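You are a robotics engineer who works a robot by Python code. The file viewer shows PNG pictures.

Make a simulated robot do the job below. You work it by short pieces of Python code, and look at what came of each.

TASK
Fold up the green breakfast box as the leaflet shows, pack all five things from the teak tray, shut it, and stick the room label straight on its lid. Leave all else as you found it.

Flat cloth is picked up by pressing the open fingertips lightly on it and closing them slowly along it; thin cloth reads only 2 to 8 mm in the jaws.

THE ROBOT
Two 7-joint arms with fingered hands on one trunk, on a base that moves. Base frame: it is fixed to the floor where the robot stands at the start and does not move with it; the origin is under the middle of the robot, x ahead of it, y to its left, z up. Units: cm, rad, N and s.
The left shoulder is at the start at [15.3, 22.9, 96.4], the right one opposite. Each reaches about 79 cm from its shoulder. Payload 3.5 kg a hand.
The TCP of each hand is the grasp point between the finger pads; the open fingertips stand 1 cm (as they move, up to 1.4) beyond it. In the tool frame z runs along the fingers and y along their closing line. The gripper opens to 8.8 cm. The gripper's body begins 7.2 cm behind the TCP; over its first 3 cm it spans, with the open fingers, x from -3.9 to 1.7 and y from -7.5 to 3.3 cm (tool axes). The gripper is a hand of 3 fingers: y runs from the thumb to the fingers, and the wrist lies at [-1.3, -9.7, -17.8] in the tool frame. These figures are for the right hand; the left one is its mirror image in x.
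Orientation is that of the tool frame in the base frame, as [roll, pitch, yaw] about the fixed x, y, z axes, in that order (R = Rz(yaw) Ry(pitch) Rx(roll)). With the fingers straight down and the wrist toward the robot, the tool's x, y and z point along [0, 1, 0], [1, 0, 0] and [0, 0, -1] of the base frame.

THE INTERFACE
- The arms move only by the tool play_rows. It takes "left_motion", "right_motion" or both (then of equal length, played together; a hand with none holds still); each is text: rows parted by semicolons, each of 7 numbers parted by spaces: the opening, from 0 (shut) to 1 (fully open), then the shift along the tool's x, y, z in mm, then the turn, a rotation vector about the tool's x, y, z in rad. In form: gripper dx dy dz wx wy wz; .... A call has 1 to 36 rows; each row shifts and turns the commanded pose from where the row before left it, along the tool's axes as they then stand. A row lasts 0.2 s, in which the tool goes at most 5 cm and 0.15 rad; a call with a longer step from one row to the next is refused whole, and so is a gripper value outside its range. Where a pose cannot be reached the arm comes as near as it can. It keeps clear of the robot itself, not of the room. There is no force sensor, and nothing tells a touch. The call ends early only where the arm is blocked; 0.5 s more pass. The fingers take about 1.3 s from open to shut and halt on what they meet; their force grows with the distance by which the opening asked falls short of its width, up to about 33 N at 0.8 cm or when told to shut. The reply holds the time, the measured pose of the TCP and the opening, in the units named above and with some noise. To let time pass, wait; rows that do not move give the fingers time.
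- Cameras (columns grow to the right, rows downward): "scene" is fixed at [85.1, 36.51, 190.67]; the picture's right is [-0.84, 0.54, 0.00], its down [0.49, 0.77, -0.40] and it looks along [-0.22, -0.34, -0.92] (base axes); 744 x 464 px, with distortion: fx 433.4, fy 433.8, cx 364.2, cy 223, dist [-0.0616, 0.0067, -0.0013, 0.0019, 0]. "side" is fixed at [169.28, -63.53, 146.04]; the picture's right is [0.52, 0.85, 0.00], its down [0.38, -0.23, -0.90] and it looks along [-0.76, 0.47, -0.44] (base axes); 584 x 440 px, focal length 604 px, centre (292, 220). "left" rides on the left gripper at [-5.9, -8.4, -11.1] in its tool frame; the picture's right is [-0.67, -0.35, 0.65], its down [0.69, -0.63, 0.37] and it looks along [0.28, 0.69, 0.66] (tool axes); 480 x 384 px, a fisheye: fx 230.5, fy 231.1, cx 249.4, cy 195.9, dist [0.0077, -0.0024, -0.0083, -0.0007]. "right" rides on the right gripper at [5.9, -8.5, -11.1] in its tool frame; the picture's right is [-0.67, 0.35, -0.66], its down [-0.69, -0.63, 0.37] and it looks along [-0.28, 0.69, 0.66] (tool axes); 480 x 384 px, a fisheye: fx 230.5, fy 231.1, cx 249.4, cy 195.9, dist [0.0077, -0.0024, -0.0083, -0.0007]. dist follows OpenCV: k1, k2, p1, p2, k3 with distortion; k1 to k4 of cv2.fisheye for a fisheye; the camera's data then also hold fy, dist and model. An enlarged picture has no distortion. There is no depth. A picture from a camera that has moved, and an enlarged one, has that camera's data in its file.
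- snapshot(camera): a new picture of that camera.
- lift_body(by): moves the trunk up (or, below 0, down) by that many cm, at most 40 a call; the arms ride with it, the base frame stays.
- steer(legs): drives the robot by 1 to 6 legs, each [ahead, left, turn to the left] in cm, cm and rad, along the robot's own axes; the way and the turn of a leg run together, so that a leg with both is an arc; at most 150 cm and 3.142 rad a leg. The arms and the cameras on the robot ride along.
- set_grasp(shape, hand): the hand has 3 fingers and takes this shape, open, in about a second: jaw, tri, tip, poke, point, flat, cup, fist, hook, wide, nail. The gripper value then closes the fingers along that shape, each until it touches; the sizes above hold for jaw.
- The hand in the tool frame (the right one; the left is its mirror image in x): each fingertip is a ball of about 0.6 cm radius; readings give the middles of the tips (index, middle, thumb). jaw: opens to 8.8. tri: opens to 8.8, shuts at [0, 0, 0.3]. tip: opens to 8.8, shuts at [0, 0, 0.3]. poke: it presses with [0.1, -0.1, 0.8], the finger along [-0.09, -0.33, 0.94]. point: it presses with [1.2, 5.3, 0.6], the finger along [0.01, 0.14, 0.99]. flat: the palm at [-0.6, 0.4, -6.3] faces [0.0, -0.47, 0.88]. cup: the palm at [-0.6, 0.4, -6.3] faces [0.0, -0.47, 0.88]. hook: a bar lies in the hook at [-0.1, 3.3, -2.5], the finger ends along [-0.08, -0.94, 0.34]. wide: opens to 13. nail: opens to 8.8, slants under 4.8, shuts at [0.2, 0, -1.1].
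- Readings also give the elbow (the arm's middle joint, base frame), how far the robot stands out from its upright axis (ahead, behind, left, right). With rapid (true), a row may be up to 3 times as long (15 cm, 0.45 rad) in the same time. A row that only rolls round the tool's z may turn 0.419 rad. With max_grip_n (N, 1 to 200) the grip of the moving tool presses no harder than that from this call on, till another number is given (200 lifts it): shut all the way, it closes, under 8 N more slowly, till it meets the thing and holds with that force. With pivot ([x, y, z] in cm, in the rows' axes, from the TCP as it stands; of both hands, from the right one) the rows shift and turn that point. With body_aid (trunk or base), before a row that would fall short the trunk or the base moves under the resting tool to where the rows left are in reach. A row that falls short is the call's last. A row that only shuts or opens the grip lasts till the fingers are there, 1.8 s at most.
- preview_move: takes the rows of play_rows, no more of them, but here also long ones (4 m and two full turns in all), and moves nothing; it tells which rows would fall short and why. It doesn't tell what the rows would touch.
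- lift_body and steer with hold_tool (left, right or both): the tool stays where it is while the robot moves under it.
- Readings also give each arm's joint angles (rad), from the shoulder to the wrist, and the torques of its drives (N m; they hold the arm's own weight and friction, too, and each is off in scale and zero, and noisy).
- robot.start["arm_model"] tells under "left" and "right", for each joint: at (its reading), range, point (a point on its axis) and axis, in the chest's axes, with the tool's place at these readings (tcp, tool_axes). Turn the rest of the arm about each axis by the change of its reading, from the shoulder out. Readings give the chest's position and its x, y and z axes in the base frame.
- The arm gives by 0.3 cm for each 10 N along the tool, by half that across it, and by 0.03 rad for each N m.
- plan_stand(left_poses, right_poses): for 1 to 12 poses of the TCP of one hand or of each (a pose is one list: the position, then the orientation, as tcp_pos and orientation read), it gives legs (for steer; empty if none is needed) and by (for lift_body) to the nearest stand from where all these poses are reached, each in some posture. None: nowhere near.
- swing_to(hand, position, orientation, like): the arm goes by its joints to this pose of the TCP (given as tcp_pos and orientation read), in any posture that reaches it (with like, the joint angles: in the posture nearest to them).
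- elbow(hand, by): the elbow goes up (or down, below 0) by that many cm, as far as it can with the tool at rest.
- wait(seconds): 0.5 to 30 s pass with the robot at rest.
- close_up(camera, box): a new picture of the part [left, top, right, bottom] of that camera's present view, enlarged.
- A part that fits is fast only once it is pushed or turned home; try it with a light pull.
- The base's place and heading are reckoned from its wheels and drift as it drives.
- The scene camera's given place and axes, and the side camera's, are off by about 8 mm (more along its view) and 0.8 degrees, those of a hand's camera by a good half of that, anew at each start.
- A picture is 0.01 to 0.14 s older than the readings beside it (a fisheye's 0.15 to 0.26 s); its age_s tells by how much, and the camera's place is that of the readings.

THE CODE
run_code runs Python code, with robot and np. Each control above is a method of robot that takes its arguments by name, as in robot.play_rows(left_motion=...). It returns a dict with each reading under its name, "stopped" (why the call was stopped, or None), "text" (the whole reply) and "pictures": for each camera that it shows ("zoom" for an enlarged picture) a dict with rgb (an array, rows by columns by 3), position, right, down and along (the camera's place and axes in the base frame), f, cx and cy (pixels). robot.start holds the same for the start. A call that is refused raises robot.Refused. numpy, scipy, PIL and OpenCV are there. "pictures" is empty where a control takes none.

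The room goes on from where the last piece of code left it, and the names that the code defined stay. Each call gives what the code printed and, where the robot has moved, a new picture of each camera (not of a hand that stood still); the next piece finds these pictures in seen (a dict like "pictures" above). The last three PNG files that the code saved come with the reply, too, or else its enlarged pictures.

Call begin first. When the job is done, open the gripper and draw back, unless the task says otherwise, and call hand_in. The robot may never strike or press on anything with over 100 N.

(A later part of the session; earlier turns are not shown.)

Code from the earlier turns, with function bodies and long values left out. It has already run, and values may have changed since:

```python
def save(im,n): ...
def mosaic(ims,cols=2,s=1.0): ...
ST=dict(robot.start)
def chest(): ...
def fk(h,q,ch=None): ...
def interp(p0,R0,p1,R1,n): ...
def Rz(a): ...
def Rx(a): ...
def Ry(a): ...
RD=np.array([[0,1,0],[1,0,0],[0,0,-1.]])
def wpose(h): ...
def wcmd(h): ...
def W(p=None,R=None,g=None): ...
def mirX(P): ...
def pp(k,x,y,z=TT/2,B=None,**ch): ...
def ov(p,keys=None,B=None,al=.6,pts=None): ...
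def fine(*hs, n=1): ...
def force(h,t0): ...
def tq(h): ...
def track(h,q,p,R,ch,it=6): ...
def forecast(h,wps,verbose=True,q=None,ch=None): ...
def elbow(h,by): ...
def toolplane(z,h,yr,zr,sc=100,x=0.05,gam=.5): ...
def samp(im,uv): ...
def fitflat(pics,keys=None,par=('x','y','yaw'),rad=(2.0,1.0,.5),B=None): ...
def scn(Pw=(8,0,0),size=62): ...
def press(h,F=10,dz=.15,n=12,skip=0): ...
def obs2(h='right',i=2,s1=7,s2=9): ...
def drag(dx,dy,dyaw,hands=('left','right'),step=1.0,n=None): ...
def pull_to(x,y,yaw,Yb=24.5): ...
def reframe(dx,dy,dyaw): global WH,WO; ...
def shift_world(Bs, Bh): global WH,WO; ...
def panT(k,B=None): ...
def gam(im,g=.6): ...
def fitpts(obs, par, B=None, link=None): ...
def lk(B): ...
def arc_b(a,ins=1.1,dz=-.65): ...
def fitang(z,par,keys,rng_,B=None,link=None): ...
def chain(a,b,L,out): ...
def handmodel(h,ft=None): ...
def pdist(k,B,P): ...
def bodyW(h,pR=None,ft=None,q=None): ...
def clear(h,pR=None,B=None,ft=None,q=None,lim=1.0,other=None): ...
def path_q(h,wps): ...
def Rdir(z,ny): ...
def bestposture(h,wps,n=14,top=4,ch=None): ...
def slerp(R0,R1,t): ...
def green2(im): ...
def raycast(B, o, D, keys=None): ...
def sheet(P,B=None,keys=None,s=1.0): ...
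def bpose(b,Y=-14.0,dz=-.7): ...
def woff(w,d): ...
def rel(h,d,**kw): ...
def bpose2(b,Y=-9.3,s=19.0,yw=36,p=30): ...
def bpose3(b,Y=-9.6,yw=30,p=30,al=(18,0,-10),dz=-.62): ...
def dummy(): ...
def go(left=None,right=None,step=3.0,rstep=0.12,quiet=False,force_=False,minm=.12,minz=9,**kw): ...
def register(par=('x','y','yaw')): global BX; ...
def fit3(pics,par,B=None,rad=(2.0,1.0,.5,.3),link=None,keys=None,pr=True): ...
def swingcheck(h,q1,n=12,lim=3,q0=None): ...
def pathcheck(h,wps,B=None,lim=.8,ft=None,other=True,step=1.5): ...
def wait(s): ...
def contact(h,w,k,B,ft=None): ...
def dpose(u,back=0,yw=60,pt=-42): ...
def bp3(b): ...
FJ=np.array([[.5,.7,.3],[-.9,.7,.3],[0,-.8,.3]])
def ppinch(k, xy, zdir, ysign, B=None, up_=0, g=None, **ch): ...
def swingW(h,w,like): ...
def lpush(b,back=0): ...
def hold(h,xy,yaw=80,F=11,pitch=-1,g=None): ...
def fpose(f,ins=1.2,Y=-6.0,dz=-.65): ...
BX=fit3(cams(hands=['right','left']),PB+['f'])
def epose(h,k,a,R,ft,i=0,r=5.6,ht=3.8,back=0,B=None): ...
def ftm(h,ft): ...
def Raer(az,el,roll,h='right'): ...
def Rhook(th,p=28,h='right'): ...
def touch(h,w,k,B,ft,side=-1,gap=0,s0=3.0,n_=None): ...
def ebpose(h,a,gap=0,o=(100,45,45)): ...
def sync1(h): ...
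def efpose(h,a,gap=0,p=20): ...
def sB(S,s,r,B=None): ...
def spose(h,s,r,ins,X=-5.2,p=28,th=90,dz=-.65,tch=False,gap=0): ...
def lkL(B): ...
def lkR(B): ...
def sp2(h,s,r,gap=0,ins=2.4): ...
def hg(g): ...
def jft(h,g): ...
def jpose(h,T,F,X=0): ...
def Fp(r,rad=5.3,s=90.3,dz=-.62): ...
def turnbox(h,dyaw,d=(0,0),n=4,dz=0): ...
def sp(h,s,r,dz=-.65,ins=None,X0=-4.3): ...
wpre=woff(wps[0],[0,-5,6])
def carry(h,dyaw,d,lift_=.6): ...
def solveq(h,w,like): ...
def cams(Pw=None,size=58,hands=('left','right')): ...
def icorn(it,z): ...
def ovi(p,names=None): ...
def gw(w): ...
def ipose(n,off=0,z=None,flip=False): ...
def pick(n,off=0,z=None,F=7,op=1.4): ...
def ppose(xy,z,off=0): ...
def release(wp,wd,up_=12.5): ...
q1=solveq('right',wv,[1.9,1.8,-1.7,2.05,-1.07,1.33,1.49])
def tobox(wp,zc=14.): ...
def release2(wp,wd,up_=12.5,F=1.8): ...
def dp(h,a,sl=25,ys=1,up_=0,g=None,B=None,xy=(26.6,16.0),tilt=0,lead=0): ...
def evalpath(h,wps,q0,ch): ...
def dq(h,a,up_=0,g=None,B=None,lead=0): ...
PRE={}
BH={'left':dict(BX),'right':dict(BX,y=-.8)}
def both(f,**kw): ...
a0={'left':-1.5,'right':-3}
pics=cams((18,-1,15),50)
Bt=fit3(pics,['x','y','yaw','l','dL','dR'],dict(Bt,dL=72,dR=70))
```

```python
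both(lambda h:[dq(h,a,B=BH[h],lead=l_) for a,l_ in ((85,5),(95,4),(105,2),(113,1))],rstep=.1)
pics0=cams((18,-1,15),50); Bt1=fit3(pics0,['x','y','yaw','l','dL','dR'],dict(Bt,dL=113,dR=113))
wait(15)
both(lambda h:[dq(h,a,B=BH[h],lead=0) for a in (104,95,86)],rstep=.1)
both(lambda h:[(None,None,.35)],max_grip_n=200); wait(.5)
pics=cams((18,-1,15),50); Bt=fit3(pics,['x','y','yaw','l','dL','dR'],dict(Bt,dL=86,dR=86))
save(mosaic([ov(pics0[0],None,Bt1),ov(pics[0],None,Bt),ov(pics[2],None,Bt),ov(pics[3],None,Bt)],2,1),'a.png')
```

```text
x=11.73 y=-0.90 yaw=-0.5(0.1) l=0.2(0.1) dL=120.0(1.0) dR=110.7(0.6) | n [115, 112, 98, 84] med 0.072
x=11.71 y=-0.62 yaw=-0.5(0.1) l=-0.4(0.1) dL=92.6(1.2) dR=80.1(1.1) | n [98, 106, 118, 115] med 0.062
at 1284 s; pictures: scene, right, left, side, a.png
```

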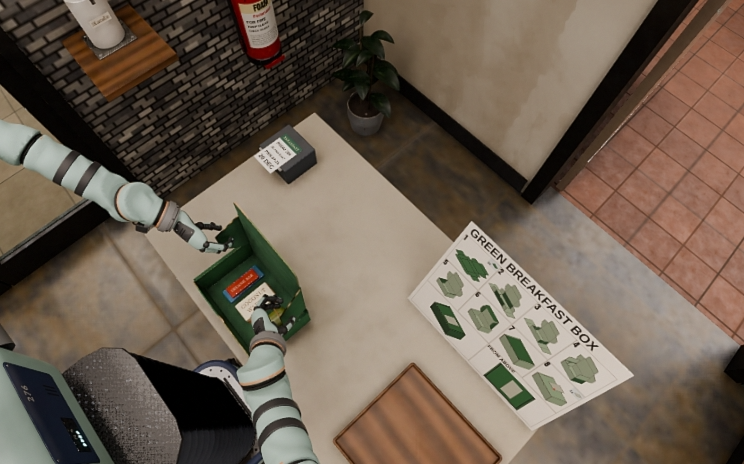

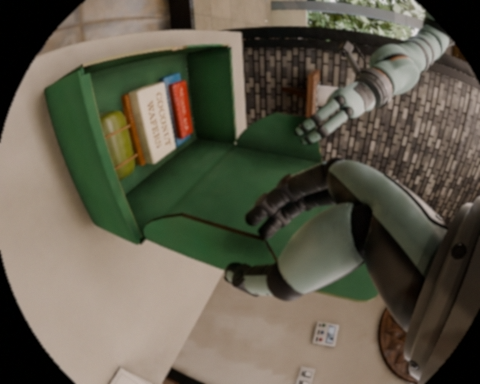

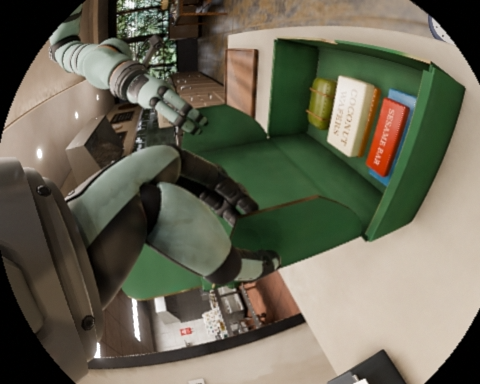

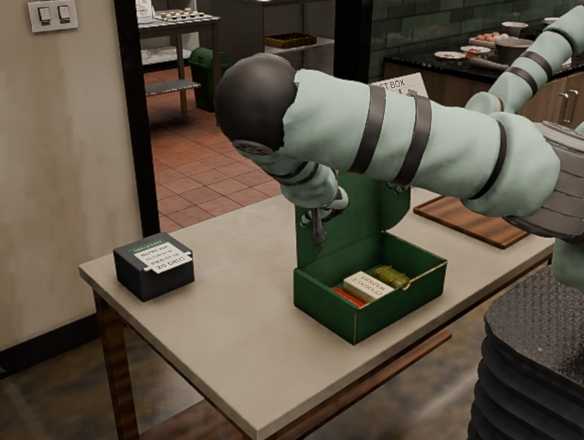

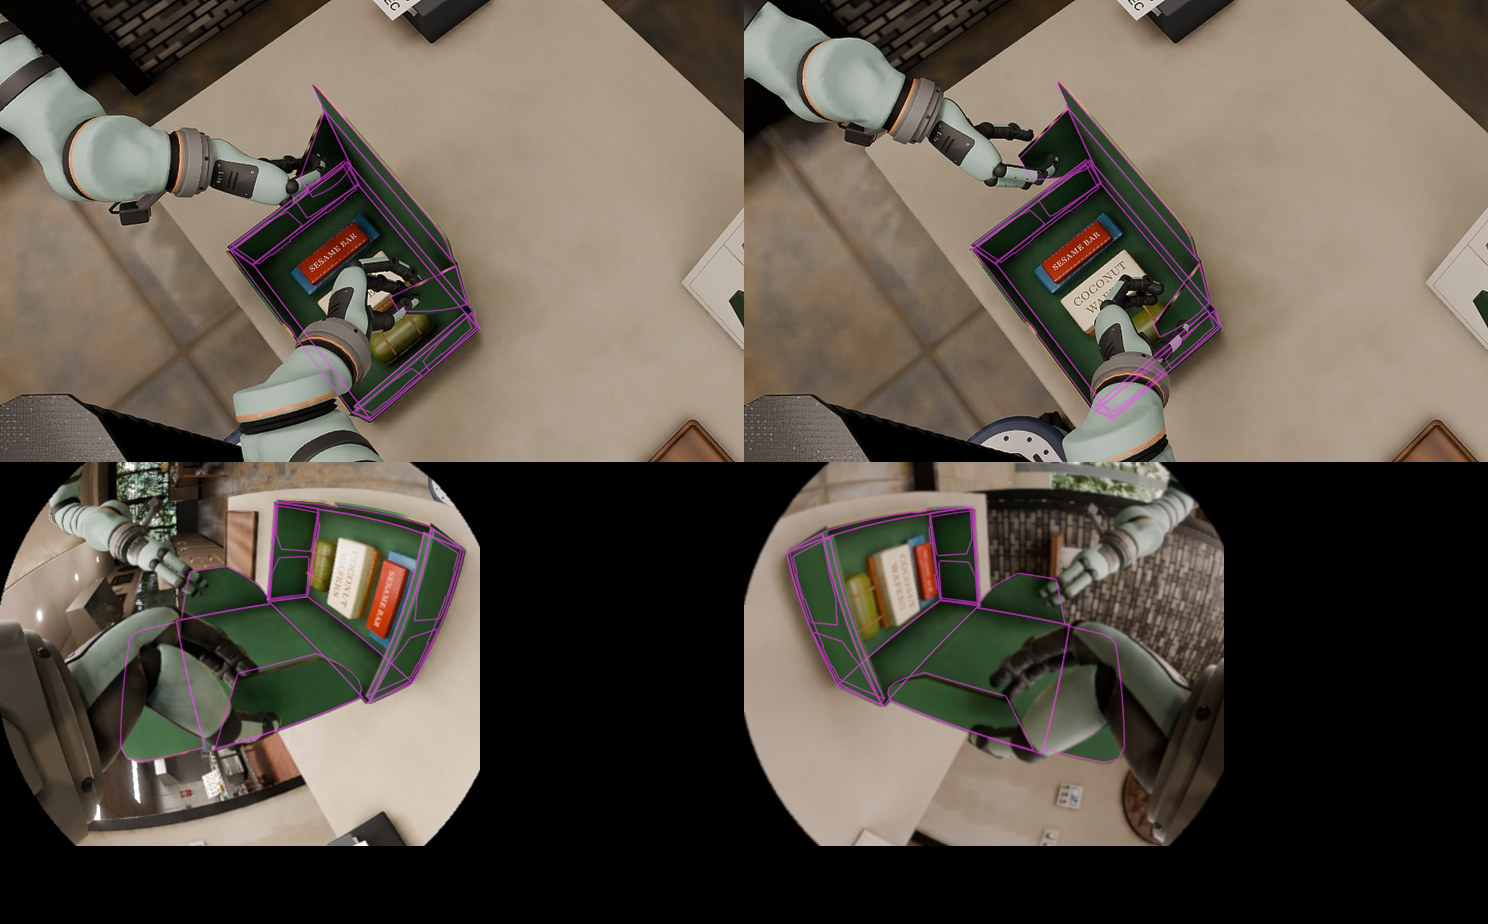

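```python
BX.update(Bt); BH={'left':dict(BX),'right':dict(BX,y=BX['y']+.1)}
a0={'left':92,'right':81}; a1={'left':108,'right':119}; a2={'left':90,'right':88}
both(lambda h:[dq(h,a0[h],B=BH[h])]); both(lambda h:[(None,None,0.)],max_grip_n=20)
both(lambda h:[dq(h,a0[h]+(a1[h]-a0[h])*t,B=BH[h],lead=2) for t in (.25,.5,.75,1)],rstep=.1)
pics0=cams((18,-1,15),50); Bt1=fit3(pics0,['x','y','yaw','l','dL','dR'],dict(Bt,dL=108,dR=117))
wait(12)
both(lambda h:[dq(h,a1[h]+(a2[h]-a1[h])*t,B=BH[h]) for t in (.33,.66,1)],rstep=.1)
both(lambda h:[(None,None,.35)],max_grip_n=200); wait(.5)
both(lambda h:[dq(h,a2[h],B=BH[h],up_=6)])
pics=cams((18,-1,15),50); Bt=fit3(pics,['x','y','yaw','l','dL','dR'],dict(Bt,dL=90,dR=86))
save(mosaic([ov(pics0[0],None,Bt1),ov(pics[0],None,Bt),ov(pics[2],None,Bt),ov(pics[3],None,Bt)],2,1),'a.png')
```

```text
x=11.50 y=-0.54 yaw=-0.0(0.1) l=-1.3(0.1) dL=110.8(0.8) dR=114.2(0.4) | n [123, 110, 103, 65] med 0.081
x=11.56 y=-0.59 yaw=-1.0(0.1) l=-0.7(0.1) dL=89.7(0.9) dR=85.8(0.7) | n [109, 117, 130, 117] med 0.080
at 1306 s; pictures: scene, right, left, side, a.png
```

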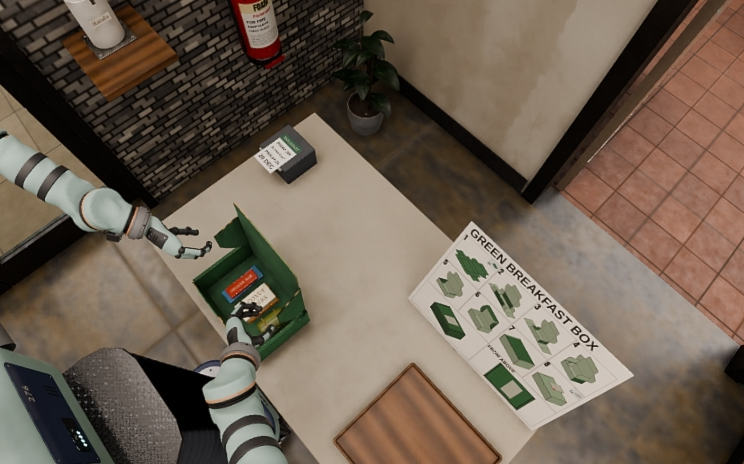

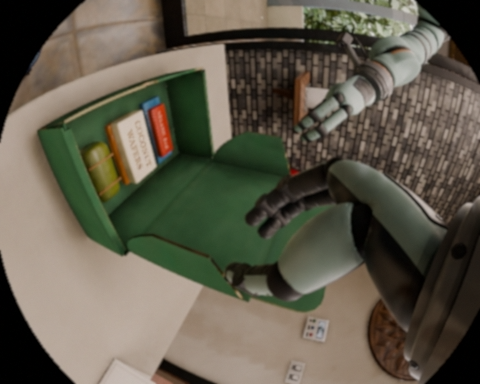

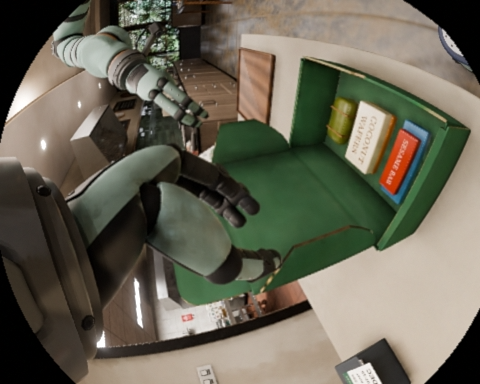

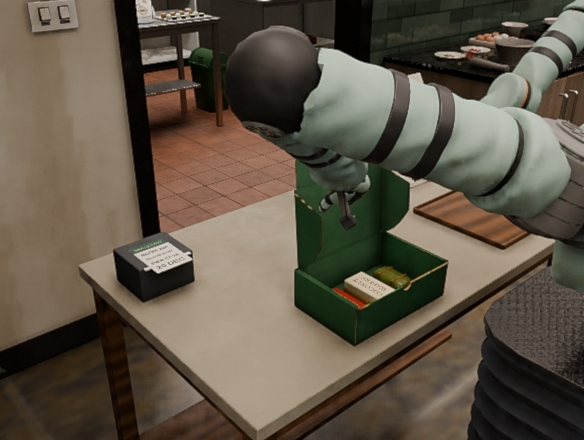

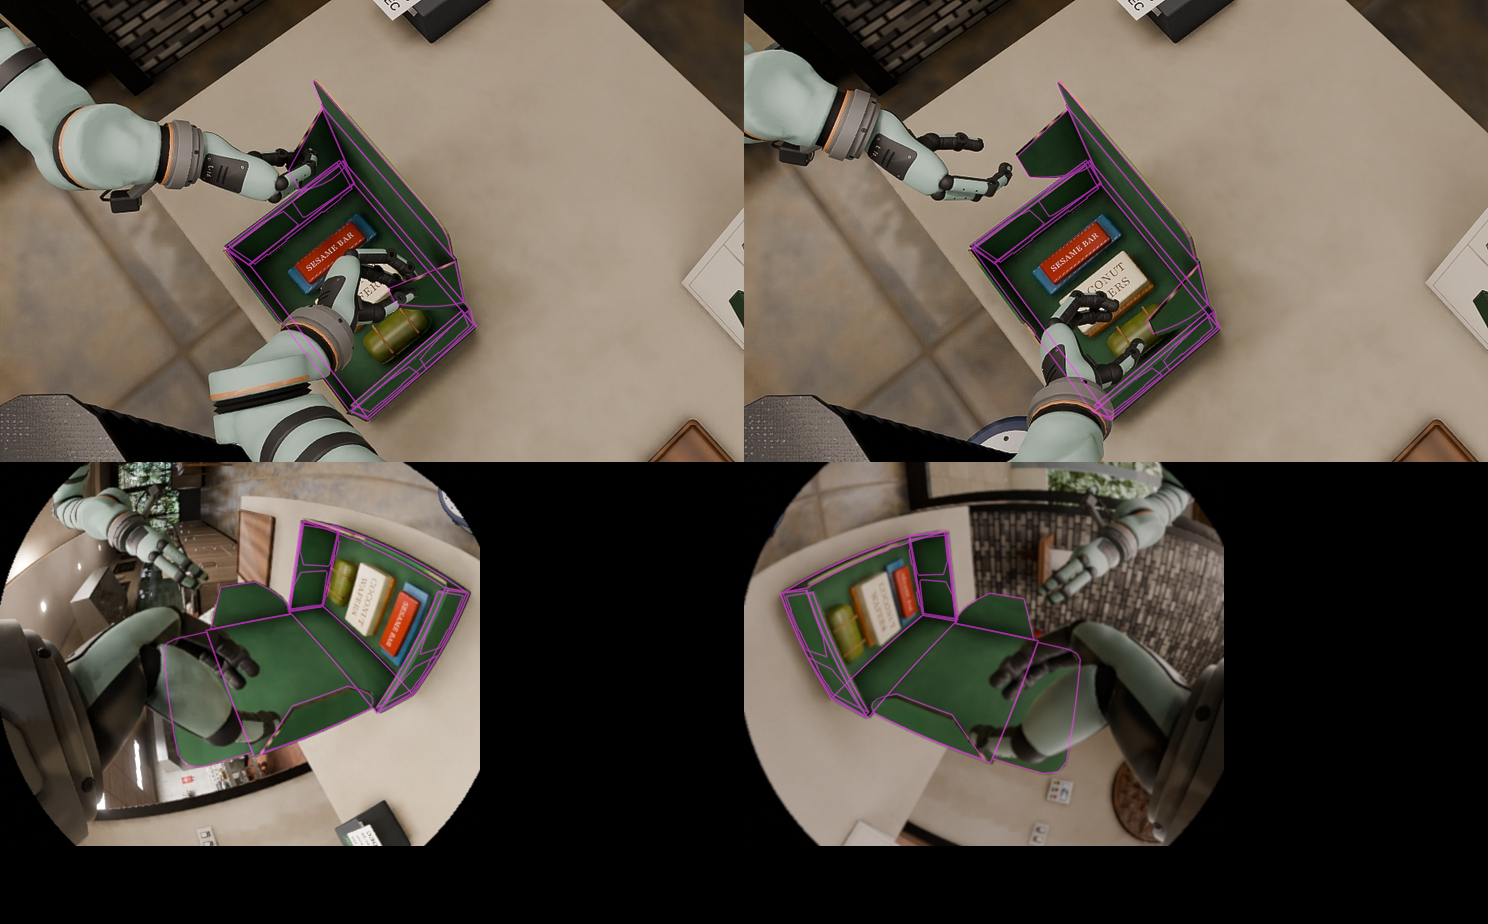

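```python
BX.update(Bt); BH={'left':dict(BX),'right':dict(BX,y=BX['y']+.1)}
def tq_(h,l,t,sl=20,up_=0,g=None,B=None,xy=(35.9,9.4),tilt=0,lead=0):
    sy=1 if h=='left' else -1
    Bq=dict(B or BX,l=l,t=t); P=pp('t',xy[0],sy*xy[1],B=Bq); R=panT('t',dict(Bq,t=t+lead))[0]
    z=R@np.array([-np.sin(np.radians(sl)),-sy*np.cos(np.radians(sl)),0]); Rt=Rdir(z,R[:,2])@Rx(tilt)
    return W(P-Rt[:,2]*.3-z*up_,Rt,g)
LT=[(-.7,0),(-.7,25),(0,50),(0,70),(3,88),(18,88),(34,88),(50,88)]
for sl,tilt in ((20,0),(20,12),(35,0),(35,12),(10,10)):
    s='%d %d '%(sl,tilt)
    for h in ('right','left'):
        wps=[tq_(h,-.7,0,sl,up_=7,tilt=tilt)]+[tq_(h,l,t,sl,tilt=tilt) for l,t in LT]
        q=solveq.__wrapped__ if False else None
        q=np.array(PRE[h][1]); p0,R0,_=fk(h,q)
        for p,R in interp(p0,R0,wps[0][0],wps[0][1],8): q=track(h,q,p,R,chest())[0]
        mm,ez,sv_,er,qs=evalpath(h,wps,q,chest()); out={}
        for (l,t),w in zip(LT,wps[1:]):
            for kk,v in clear(h,w,dict(BX,l=l,t=t),ftm(h,FJ),None,.6).items():
                if 'tip-t' not in kk and v<out.get(kk,(9,))[0]: out[kk]=(v,l,t)
        s+='\n   %s m%.2f ez%.0f sv%.1f e%.1f %s %s %s'%(h,mm,ez,sv_,er,out,qs[0],qs[-1])
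    print(s)
dummy()
```

```text
20 0 
   right m0.15 ez39 sv1.5 e0.0 {'thb-t': (0.4, -0.7, 0), 'idx-dR': (-0.1, 3, 88), 'mid-dR': (0.0, 3, 88)} [ 1.63  0.61 -1.92  0.51 -0.94  2.71 -1.28] [ 1.47  0.84 -2.32  2.2  -0.61 -1.34 -1.16]
   left m-3.51 ez25 sv0.2 e7.7 {'thb-t': (0.4, -0.7, 0), 'idx-dL': (-0.1, 3, 88), 'mid-dL': (0.3, 3, 88)} [ 1.49  0.69 -1.67  0.33 -1.3   2.81 -1.41] [ 0.08  1.13 -0.67  2.15 -3.92  6.24 -5.43]
20 12 
   right m0.34 ez26 sv4.0 e0.0 {'thb-t': (0.1, -0.7, 0), 'idx-dR': (-0.7, 3, 88), 'mid-dR': (-0.6, 3, 88)} [ 1.68  0.87 -1.86  0.99 -0.48  1.95 -0.77] [ 0.65  1.03 -1.37  2.06 -1.46 -0.48 -1.32]
   left m-0.26 ez25 sv3.1 e0.2 {'thb-t': (0.1, -0.7, 0), 'idx-dL': (-0.4, 3, 88), 'mid-dL': (-0.5, 3, 88)} [ 1.7   0.85 -2.19  0.7  -0.65  2.51 -1.28] [ 0.18  1.11 -0.77  1.98 -0.02  0.41 -3.27]
35 0 
   right m-0.04 ez37 sv1.4 e0.0 {'thb-t': (0.4, -0.7, 0), 'idx-dR': (-0.4, 3, 88), 'mid-dR': (0.2, 3, 88)} [ 1.76  0.57 -2.02  0.5  -1.01  2.7  -1.13] [ 1.54  0.52 -2.51  2.16 -0.15 -2.02 -0.62]
   left m-0.85 ez19 sv0.0 e10.2 {'thb-t': (0.4, -0.7, 0), 'idx-dL': (0.0, 3, 88), 'mid-dL': (0.2, 3, 88)} [ 1.61  0.66 -1.74  0.29 -1.25  2.63 -1.1 ] [-0.12  0.86 -0.52  2.15 -3.72 -0.02  0.55]
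35 12 
   right m0.25 ez33 sv5.8 e0.0 {'thb-t': (0.1, -0.7, 0), 'idx-dR': (-0.9, 3, 88), 'mid-dR': (-0.1, 3, 88)} [ 1.84  0.83 -1.95  0.98 -0.59  1.94 -0.58] [ 1.3   0.71 -2.29  2.01 -0.71 -1.69 -0.82]
   left m0.28 ez13 sv3.7 e0.2 {'thb-t': (0.1, -0.7, 0), 'idx-dL': (-0.5, 3, 88), 'mid-dL': (-0.4, 3, 88)} [ 1.86  0.84 -2.27  0.77 -0.68  2.36 -1.05] [-0.2   0.47 -0.21  1.96 -1.21  0.65 -2.48]
10 10 
   right m0.37 ez25 sv3.4 e0.0 {'thb-t': (0.1, -0.7, 0), 'idx-dR': (-0.6, 3, 88), 'mid-dR': (-0.6, 3, 88)} [ 1.57  0.83 -1.81  0.9  -0.47  2.09 -0.96] [ 0.49  1.02 -1.06  2.09 -1.06 -0.03 -2.02]
   left m-0.88 ez35 sv0.8 e0.2 {'thb-t': (0.1, -0.7, 0), 'idx-dL': (-0.3, 3, 88), 'mid-dL': (-0.2, 3, 88)} [ 1.54  0.78 -2.06  0.51 -0.99  2.97 -1.71] [ 0.77  1.34 -1.47  2.02  0.67  0.51 -3.88]
at 1306 s; pictures: a.png
```

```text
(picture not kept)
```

```python
def tp(l,t,sl=30,up_=0,g=None,B=None,xy=(37.1,-1.5),lead=0,h='right'):
    sy=1 if h=='left' else -1
    Bq=dict(B or BX,l=l,t=t); P=pp('t',xy[0],xy[1],B=Bq); R=panT('t',dict(Bq,t=t+lead))[0]
    z=R@np.array([-np.cos(np.radians(sl)),-sy*np.sin(np.radians(sl)),0]); Rt=Rdir(z,-R[:,2])
    return W(P-Rt[:,2]*.3-z*up_,Rt,g)
LT=[(-.7,0,10),(0,25,8),(0,50,0),(0,75,-6),(0,98,-12)]
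for sl in (0,25,40,55):
    wps=[tp(-.7,0,sl,up_=5,lead=10)]+[tp(l,t,sl,lead=ld) for l,t,ld in LT]; out={}
    for (l,t,ld),w in zip(LT,wps[1:]):
        for kk,v in clear('right',w,dict(BX,l=l,t=t),FJ,None,.6).items():
            if 'tip-t' not in kk and v<out.get(kk,(9,))[0]: out[kk]=(v,l,t)
    print(sl,out); r=bestposture('right',wps,top=3)
print(ST['right_joint angles'],ST['left_joint angles'])
dummy()
```

```text
0 {'thb-t': (0.1, 0, 98)}
  start [ 1.33  0.12 -0.51  1.59  1.33 -2.59  1.94] end [ 1.04  0.29 -1.58  1.71 -0.3  -2.3   2.52] margin 0.27 elbowZ 23 sv 6.6
  start [ 1.54  0.4  -0.87  1.6   1.53 -2.25  2.04] end [ 1.18  0.28 -1.71  1.71  0.03 -2.55  2.78] margin 0.22 elbowZ 26 sv 8.8
  start [ 1.23 -0.15 -0.23  1.58  0.94 -2.63  1.65] end [ 0.92  0.29 -1.45  1.71 -0.54 -2.09  2.34] margin 0.23 elbowZ 21 sv 9.3
25 {'thb-t': (0.1, 0, 98)}
  start [ 1.33  0.63 -0.77  1.84  1.35 -1.73  1.95] end [ 0.9   0.52 -1.45  1.84 -0.87 -1.58  2.48] margin 0.35 elbowZ 22 sv 10.4
  start [ 1.63  0.83 -1.18  1.85  1.38 -1.36  2.03] end [ 1.16  0.52 -1.73  1.84 -0.53 -1.94  2.73] margin 0.27 elbowZ 28 sv 10.2
  start [ 1.13  0.31 -0.42  1.83  1.24 -2.08  1.81] end [ 0.65  0.46 -1.18  1.83 -1.17 -1.23  2.31] margin 0.36 elbowZ 17 sv 10.0
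40 {'thb-t': (0.1, 0, 98)}
  start [ 1.31  0.85 -0.91  1.92  1.22 -1.21  1.95] end [ 0.7   0.57 -1.19  1.81 -1.36 -1.04  2.62] margin 0.37 elbowZ 19 sv 8.5
  start [ 1.63  0.99 -1.34  1.93  1.16 -0.9   2.11] end [ 1.    0.64 -1.54  1.82 -1.01 -1.44  2.77] margin 0.23 elbowZ 26 sv 8.3
  start [ 2.42  0.76 -2.39  1.92  0.15 -0.33 -2.87] end [ 1.62  0.4  -2.29  1.8   0.   -2.4  -2.74] margin 0.13 elbowZ 39 sv 10.2
55 {'thb-t': (0.2, 0, 98)}
  start [ 2.21  0.9  -2.29  1.94 -0.37 -0.47 -2.38] end [ 1.58  0.49 -2.28  1.71 -0.43 -2.12 -2.7 ] margin 0.27 elbowZ 39 sv 7.6
  start [ 2.04  1.   -2.06  1.95 -0.05 -0.4  -2.87] end [ 1.41  0.61 -2.05  1.72 -0.77 -1.82 -2.93] margin 0.07 elbowZ 35 sv 9.0
  start [ 0.84  0.5  -0.37  1.93  1.15 -1.31  1.62] end [ 0.3   0.2  -0.51  1.7  -0.36  0.51  0.61] margin 0.47 elbowZ 11 sv 9.9
[2.009, 1.112, -2.054, 2.332, 0.384, -0.527, 0.887] [1.988, 1.445, -2.161, 2.356, 0.382, -0.278, 0.539]
at 1306 s; pictures: a.png
```

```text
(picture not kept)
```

```python
go(left=[W(np.array([12,17,27.]),wcmd('left')[1]),W(np.array([12,26,27.]),wcmd('left')[1])],right=[W(np.array([11,-17,28.]),wcmd('right')[1]),W(np.array([9,-20,34.]),wcmd('right')[1])],quiet=True)
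wpre=woff(tp(-.7,0,25,up_=6,lead=10),[-3,-2,1])
q1=solveq('right',wpre,[1.5,.75,-1.0,1.85,1.37,-1.5,2.0]); swingcheck('right',q1,lim=5)
wps=[wpre,tp(-.7,0,25,up_=4,lead=10)]+[tp(l,t,25,lead=ld) for l,t,ld in LT]
r=evalpath('right',wps,q1,chest()); print(r[:4],r[4][-1])
dummy()
```

```text
left {'margin': -0.56, 'joint': 3.0, 'row': 5.0, 'n': 6.0, 'elbowZ': 54.8, 'err': 0.17, 'sv': 5.4} end q [ 2.76  1.58 -3.12  2.08  0.22  0.41  0.23] elbow [-20.68  43.13  58.1 ]
Traceback (most recent call last):
  File "code187", line 2, in <module>
    go(left=[W(np.array([12,17,27.]),wcmd('left')[1]),W(np.array([12,26,27.]),wcmd('left')[1])],right=[W(np.array([11,-17,28.]),wcmd('right')[1]),W(np.array([9,-20,34.]),wcmd('right')[1])],quiet=True)
    ~~^^^^^^^^^^^^^^^^^^^^^^^^^^^^^^^^^^^^^^^^^^^^^^^^^^^^^^^^^^^^^^^^^^^^^^^^^^^^^^^^^^^^^^^^^^^^^^^^^^^^^^^^^^^^^^^^^^^^^^^^^^^^^^^^^^^^^^^^^^^^^^^^^^^^^^^^^^^^^^^^^^^^^^^^^^^^^^^^^^^^^^^^^^^^^^^^^^
  File "code81", line 10, in go
    forecast(h,w); raise RuntimeError('forecast bad for '+h)
                   ^^^^^^^^^^^^^^^^^^^^^^^^^^^^^^^^^^^^^^^^^
RuntimeError: forecast bad for left
at 1306 s; pictures: none, as the robot has not moved
```

```python
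wl=W(np.array([12,26,24.]),Rz(-80)@RD); ql=solveq('left',wl,[1.6,1.5,-1.55,1.8,-1.1,1.3,1.5]); swingcheck('left',ql,lim=4)
wr=W(np.array([8,-24,30.]),Rz(50)@Ry(-20)@RD); qr=solveq('right',wr,[1.5,1.4,-1.3,2.1,1.3,-.8,1.0]); swingcheck('right',qr,lim=4)
wpre=woff(tp(-.7,0,25,up_=6,lead=10),[-3,-2,1])
q1=solveq('right',wpre,[1.5,.75,-1.0,1.85,1.37,-1.5,2.0]); swingcheck('right',q1,lim=4); swingcheck('right',q1,lim=4,q0=qr)
wps=[wpre,tp(-.7,0,25,up_=4,lead=10)]+[tp(l,t,25,lead=ld) for l,t,ld in LT]
r=evalpath('right',wps,q1,chest()); print(r[:4],r[4][-1])
dummy()
```

```text
q [ 1.53  1.58 -1.58  1.74 -1.06  1.18  1.6 ] margin (np.float64(0.7729284413482451), 4) err 0.25 elbow [-14.77  45.11  48.32] sv 10.3
swing tcp range [11.11  9.68 24.  ] [13.36 26.   26.67] {'idxtip-dL': 3.8, 'midtip-dL': 3.9, 'thbtip-dL': 3.8}
q [ 1.41  1.74 -1.33  2.37  1.7  -0.42  0.26] margin (np.float64(0.14165469319821833), 4) err 0.00 elbow [-19.89 -57.13  49.18] sv 3.7
swing tcp range [  8.   -24.    24.19] [ 10.8  -12.06  30.  ] {'thbtip-dR': 3.9, 'idxtip-dR': 4.0, 'midtip-dR': 4.0}
q [ 1.51  0.88 -0.98  2.    1.46 -1.56  2.07] margin (np.float64(0.5180989995581715), 4) err 0.00 elbow [ -0.24 -42.63  43.62] sv 11.6
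swing tcp range [ 10.8  -12.06  24.19] [17.52 -6.4  35.91] {'thbtip-dR': 3.9, 'mid-t': 3.0, 'midtip-t': 2.2, 'idx-t': 3.5, 'idxtip-t': 2.8}
swing tcp range [  8.   -24.    29.75] [17.52 -6.91 35.91] {'midtip-t': 3.5, 'idxtip-t': 3.8}
(np.float64(0.34689985746487206), np.float64(25.651491492778828), np.float64(10.253870730217782), np.float64(9.1947484480145e-09)) [ 1.06  0.53 -1.62  1.84 -0.68 -1.79  2.62]
at 1306 s; pictures: a.png
```

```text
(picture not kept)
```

```python
swingW('left',wl,list(ql))
wr=W(np.array([10,-22,33.]),Rz(45)@Ry(-10)@RD); qr=solveq('right',wr,[1.5,1.4,-1.3,2.1,1.3,-.8,1.0]); swingcheck('right',qr,lim=4); swingcheck('right',q1,lim=5,q0=qr)
swingW('right',wr,list(qr)); swingW('right',wpre,list(q1))
go(right=[tp(-.7,0,25,up_=4,lead=10,g=.35)],quiet=True); fine('right')
pics=cams((18,-1,15),50); Bt=fit3(pics,['x','y','yaw','l','t','dL','dR'])
save(sheet(pics,Bt),'a.png')
```

```text
left swing None [11.91 26.06 24.07] [ 1.55  1.6  -1.59  1.76 -1.05  1.18  1.61] elbow [-15.25  45.35  48.41]
q [ 1.6   1.58 -1.29  2.28  1.81 -0.84  0.61] margin (np.float64(0.23530363426806655), 4) err 0.00 elbow [-14.91 -55.06  49.94] sv 7.5
swing tcp range [ 10.   -22.    24.05] [ 12.8  -11.95  33.  ] {'thbtip-dR': 3.7, 'idxtip-dR': 4.0}
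swing tcp range [ 10.   -22.    32.84] [17.76 -6.79 35.5 ] {'idxtip-t': 4.1, 'midtip-t': 3.7, 'idx-t': 4.9, 'mid-t': 4.6}
right swing None [  9.93 -22.    33.07] [ 1.6   1.58 -1.28  2.29  1.78 -0.83  0.64] elbow [-14.97 -55.18  49.95]
right swing None [17.5  -6.9  35.74] [ 1.53  0.89 -0.99  2.02  1.47 -1.56  2.09] elbow [ -0.03 -42.99  44.43]
x=11.59 y=-0.68 yaw=-1.2(0.1) l=-1.1(0.2) t=3.9(0.6) dL=89.2(0.7) dR=99.1(1.6) | n [80, 98, 133, 51] med 0.063
at 1315 s; pictures: scene, right, left, side, a.png
```

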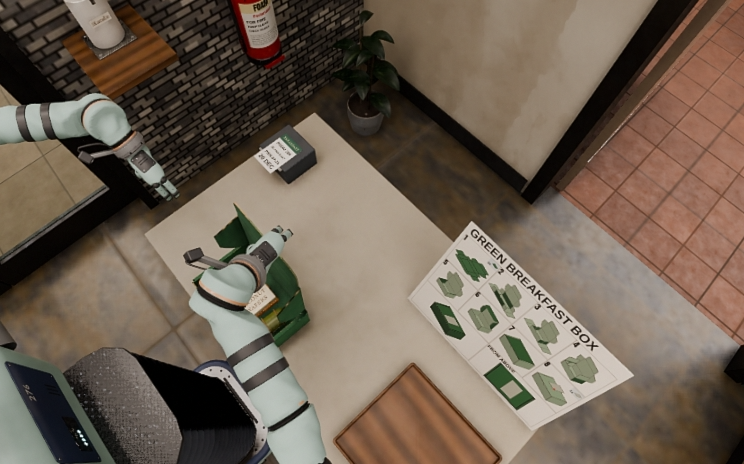

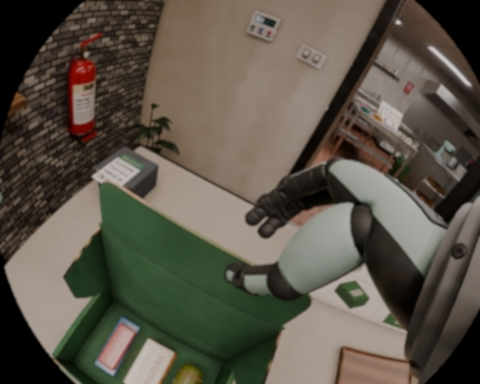

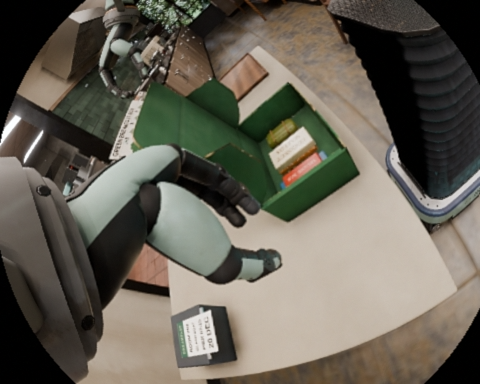

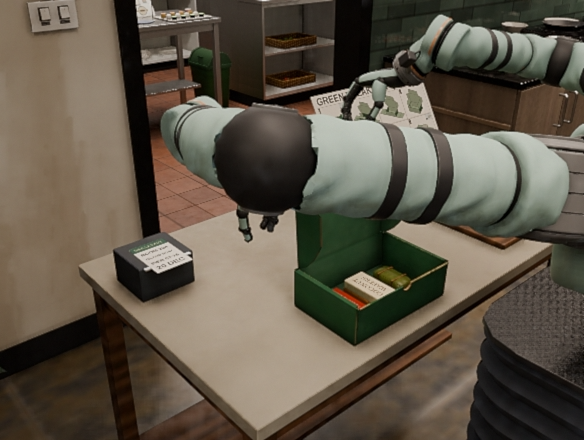

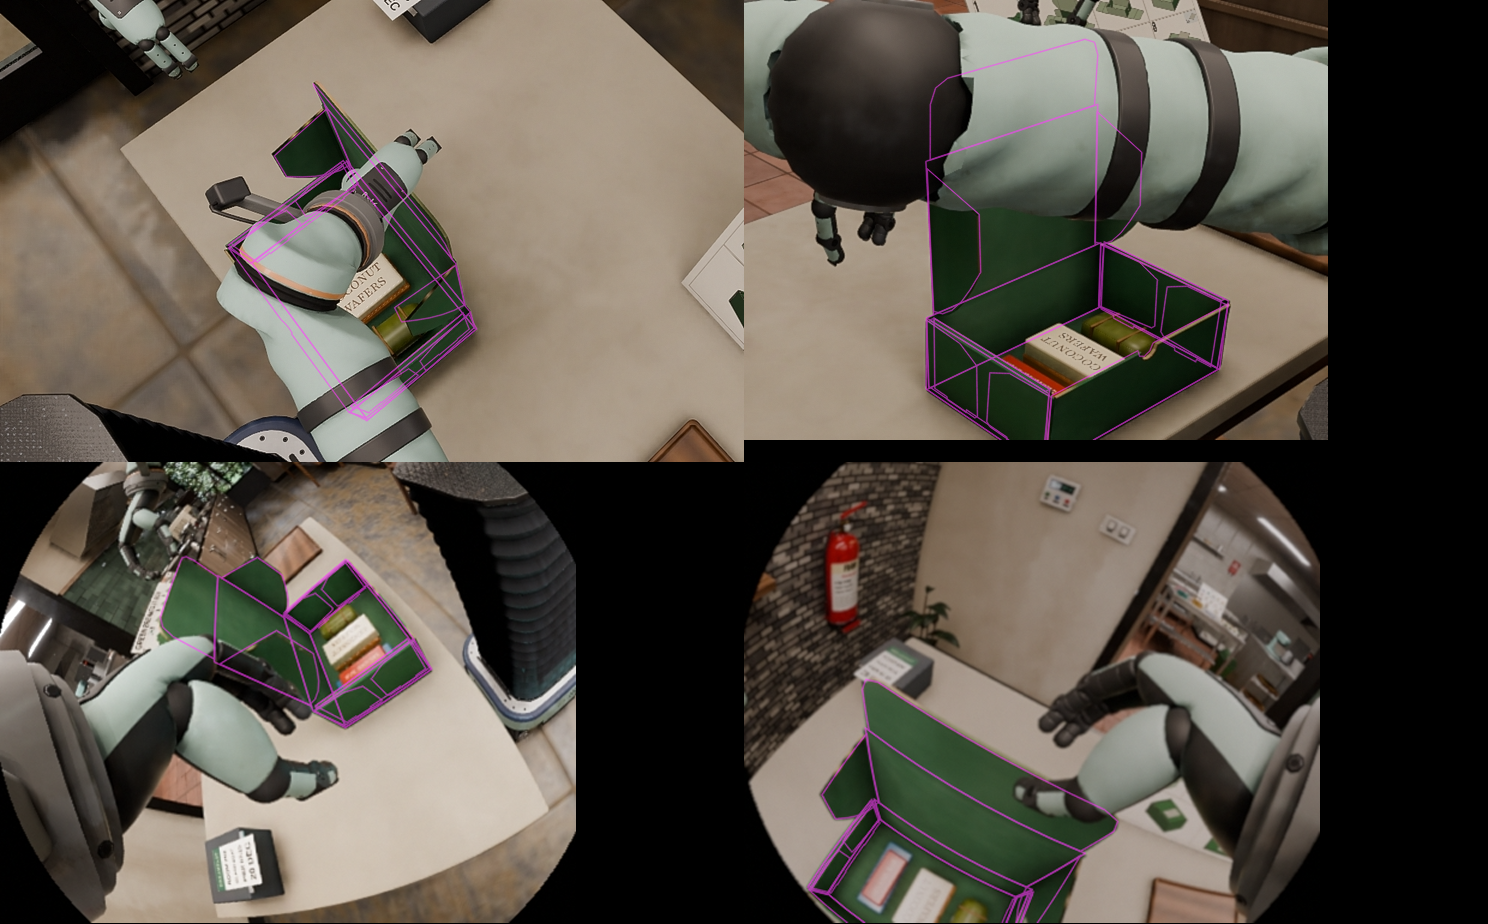

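```python
BX.update({k:Bt[k] for k in ('x','y','yaw')}); BX.update(l=-.7,t=1.5)
go(right=[tp(-.7,1.5,25,lead=10)],quiet=True,step=1.5)
go(right=[(None,None,0.)],quiet=True,max_grip_n=20); print(ST['right_fingertips'])
t0=tq('right')
go(right=[tp(l,t,25,lead=ld) for l,t,ld in ((1,6,11),(3,14,12),(3,24,10),(2,36,6),(1,50,2))],quiet=True,rstep=.1); print(force('right',t0))
pics=cams((18,-1,15),50); Bt=fit3(pics,['x','y','yaw','l','t'],dict(BX,l=2,t=48))
save(sheet(pics,Bt),'a.png')
```

```text
[[0.63, 0.22, 0.32], [-0.96, 0.24, 0.35], [0.04, -0.82, 0.14]]
[ 5.93  3.36 15.89]
x=11.63 y=-0.71 yaw=-0.8(0.1) l=5.9(0.1) t=35.9(0.4) | n [146, 98, 122, 39] med 0.057
at 1321 s; pictures: scene, right, side, a.png
```

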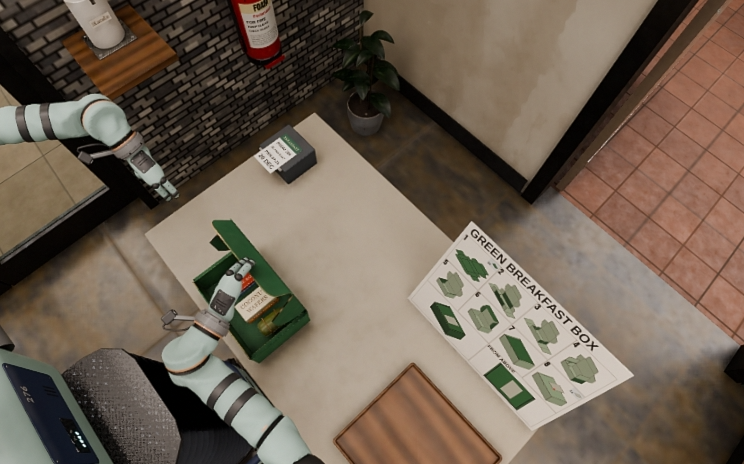

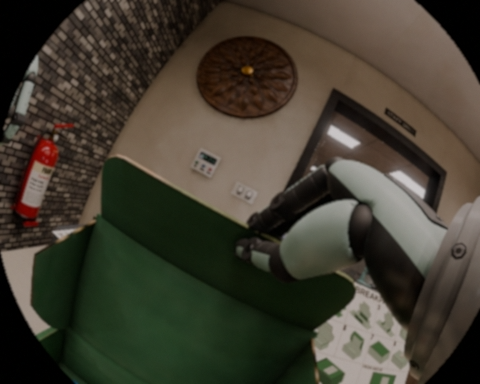

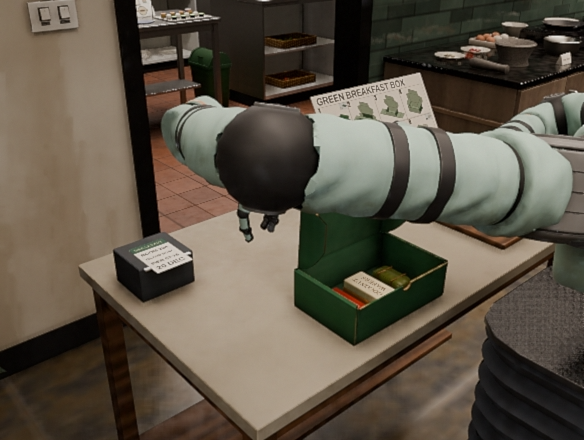

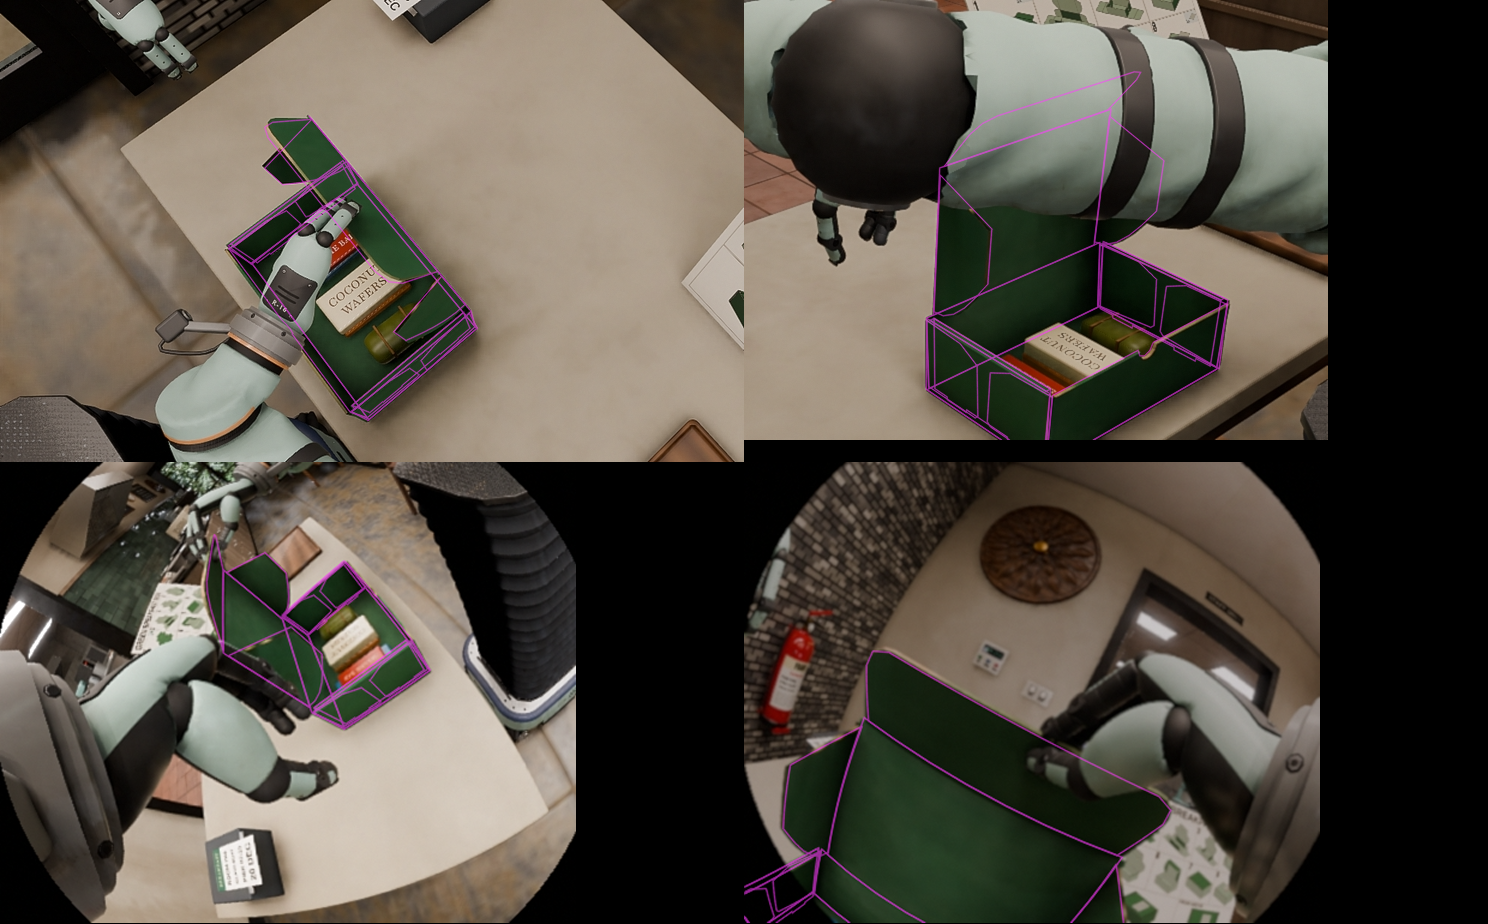

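```python
print(wpose('right')[0]-wcmd('right')[0],ST['right_fingertips'])
go(right=[tp(l,t,25,lead=ld,xy=(36.9,-1.5)) for l,t,ld in ((1,62,-3),(1,74,-7),(1,86,-10),(1,98,-13))],quiet=True,rstep=.1)
pics=cams((18,-1,15),50); Bt=fit3(pics,['x','y','yaw','l','t'],dict(BX,l=3,t=90))
save(sheet(pics,Bt),'a.png'); print(wpose('right')[0]-wcmd('right')[0],ST['right_fingertips'],ST['right_joint angles'])
```

```text
[-0.34  0.05  0.62] [[0.5, 0.47, 0.43], [-0.91, 0.44, 0.45], [0.05, -0.38, 0.16]]
x=11.61 y=-0.72 yaw=-0.8(0.1) l=0.6(0.1) t=99.9(0.5) | n [142, 88, 134, 23] med 0.059
[-0.06  0.14  0.3 ] [[0.52, 0.15, 0.3], [-0.91, 0.44, 0.45], [0.0, -0.76, 0.2]] [1.075, 0.527, -1.646, 1.852, -0.644, -1.841, 2.628]
at 1323 s; pictures: scene, right, side, a.png
```

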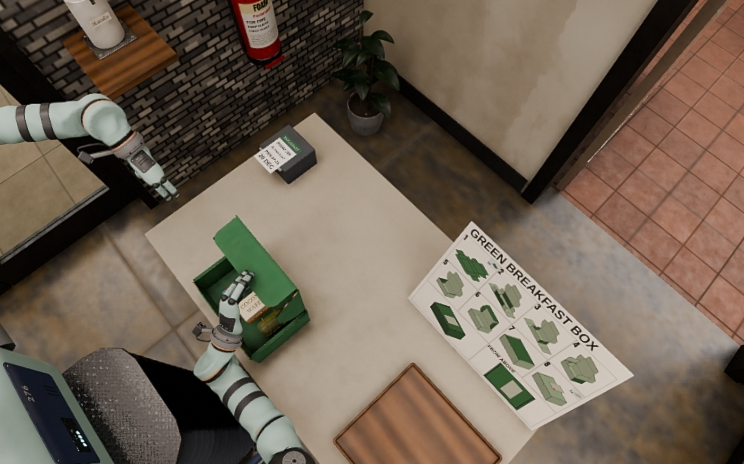

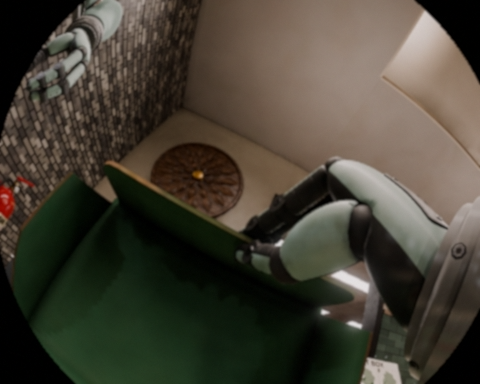

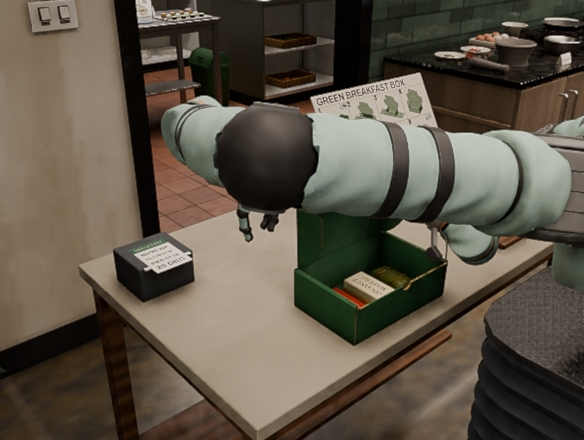

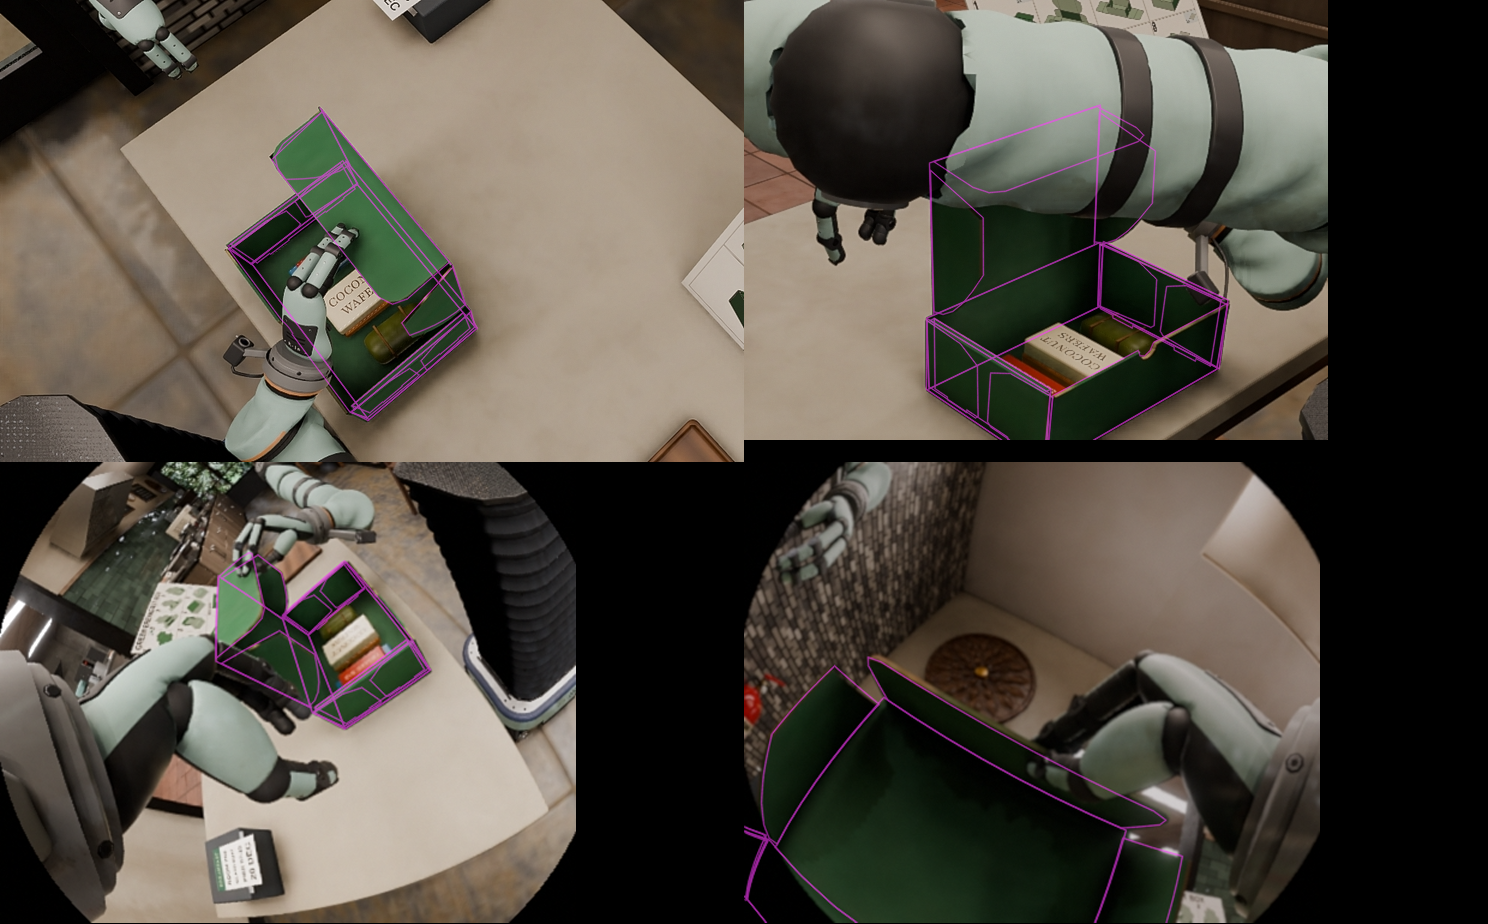

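```python
go(right=[tp(l,t,25,lead=ld,xy=(36.9,-1.5)) for l,t,ld in ((1,88,-10),(1,77,-6),(1,68,-2))],quiet=True,rstep=.1)
go(right=[(None,None,.4)],quiet=True,max_grip_n=200); wait(.5)
go(right=[tp(1,68,25,lead=-2,up_=4.5)],quiet=True)
pics=cams((18,-1,15),50); Bt=fit3(pics,['x','y','yaw','l','t'],dict(BX,l=1,t=66))
save(sheet(pics,Bt),'a.png'); print(ST['right_joint angles'])
```

```text
x=11.62 y=-0.65 yaw=-0.8(0.1) l=0.4(0.1) t=64.2(0.4) | n [138, 98, 109, 40] med 0.062
[1.093, 0.658, -1.471, 2.293, -0.195, -1.857, 2.395]
at 1327 s; pictures: scene, right, side, a.png
```

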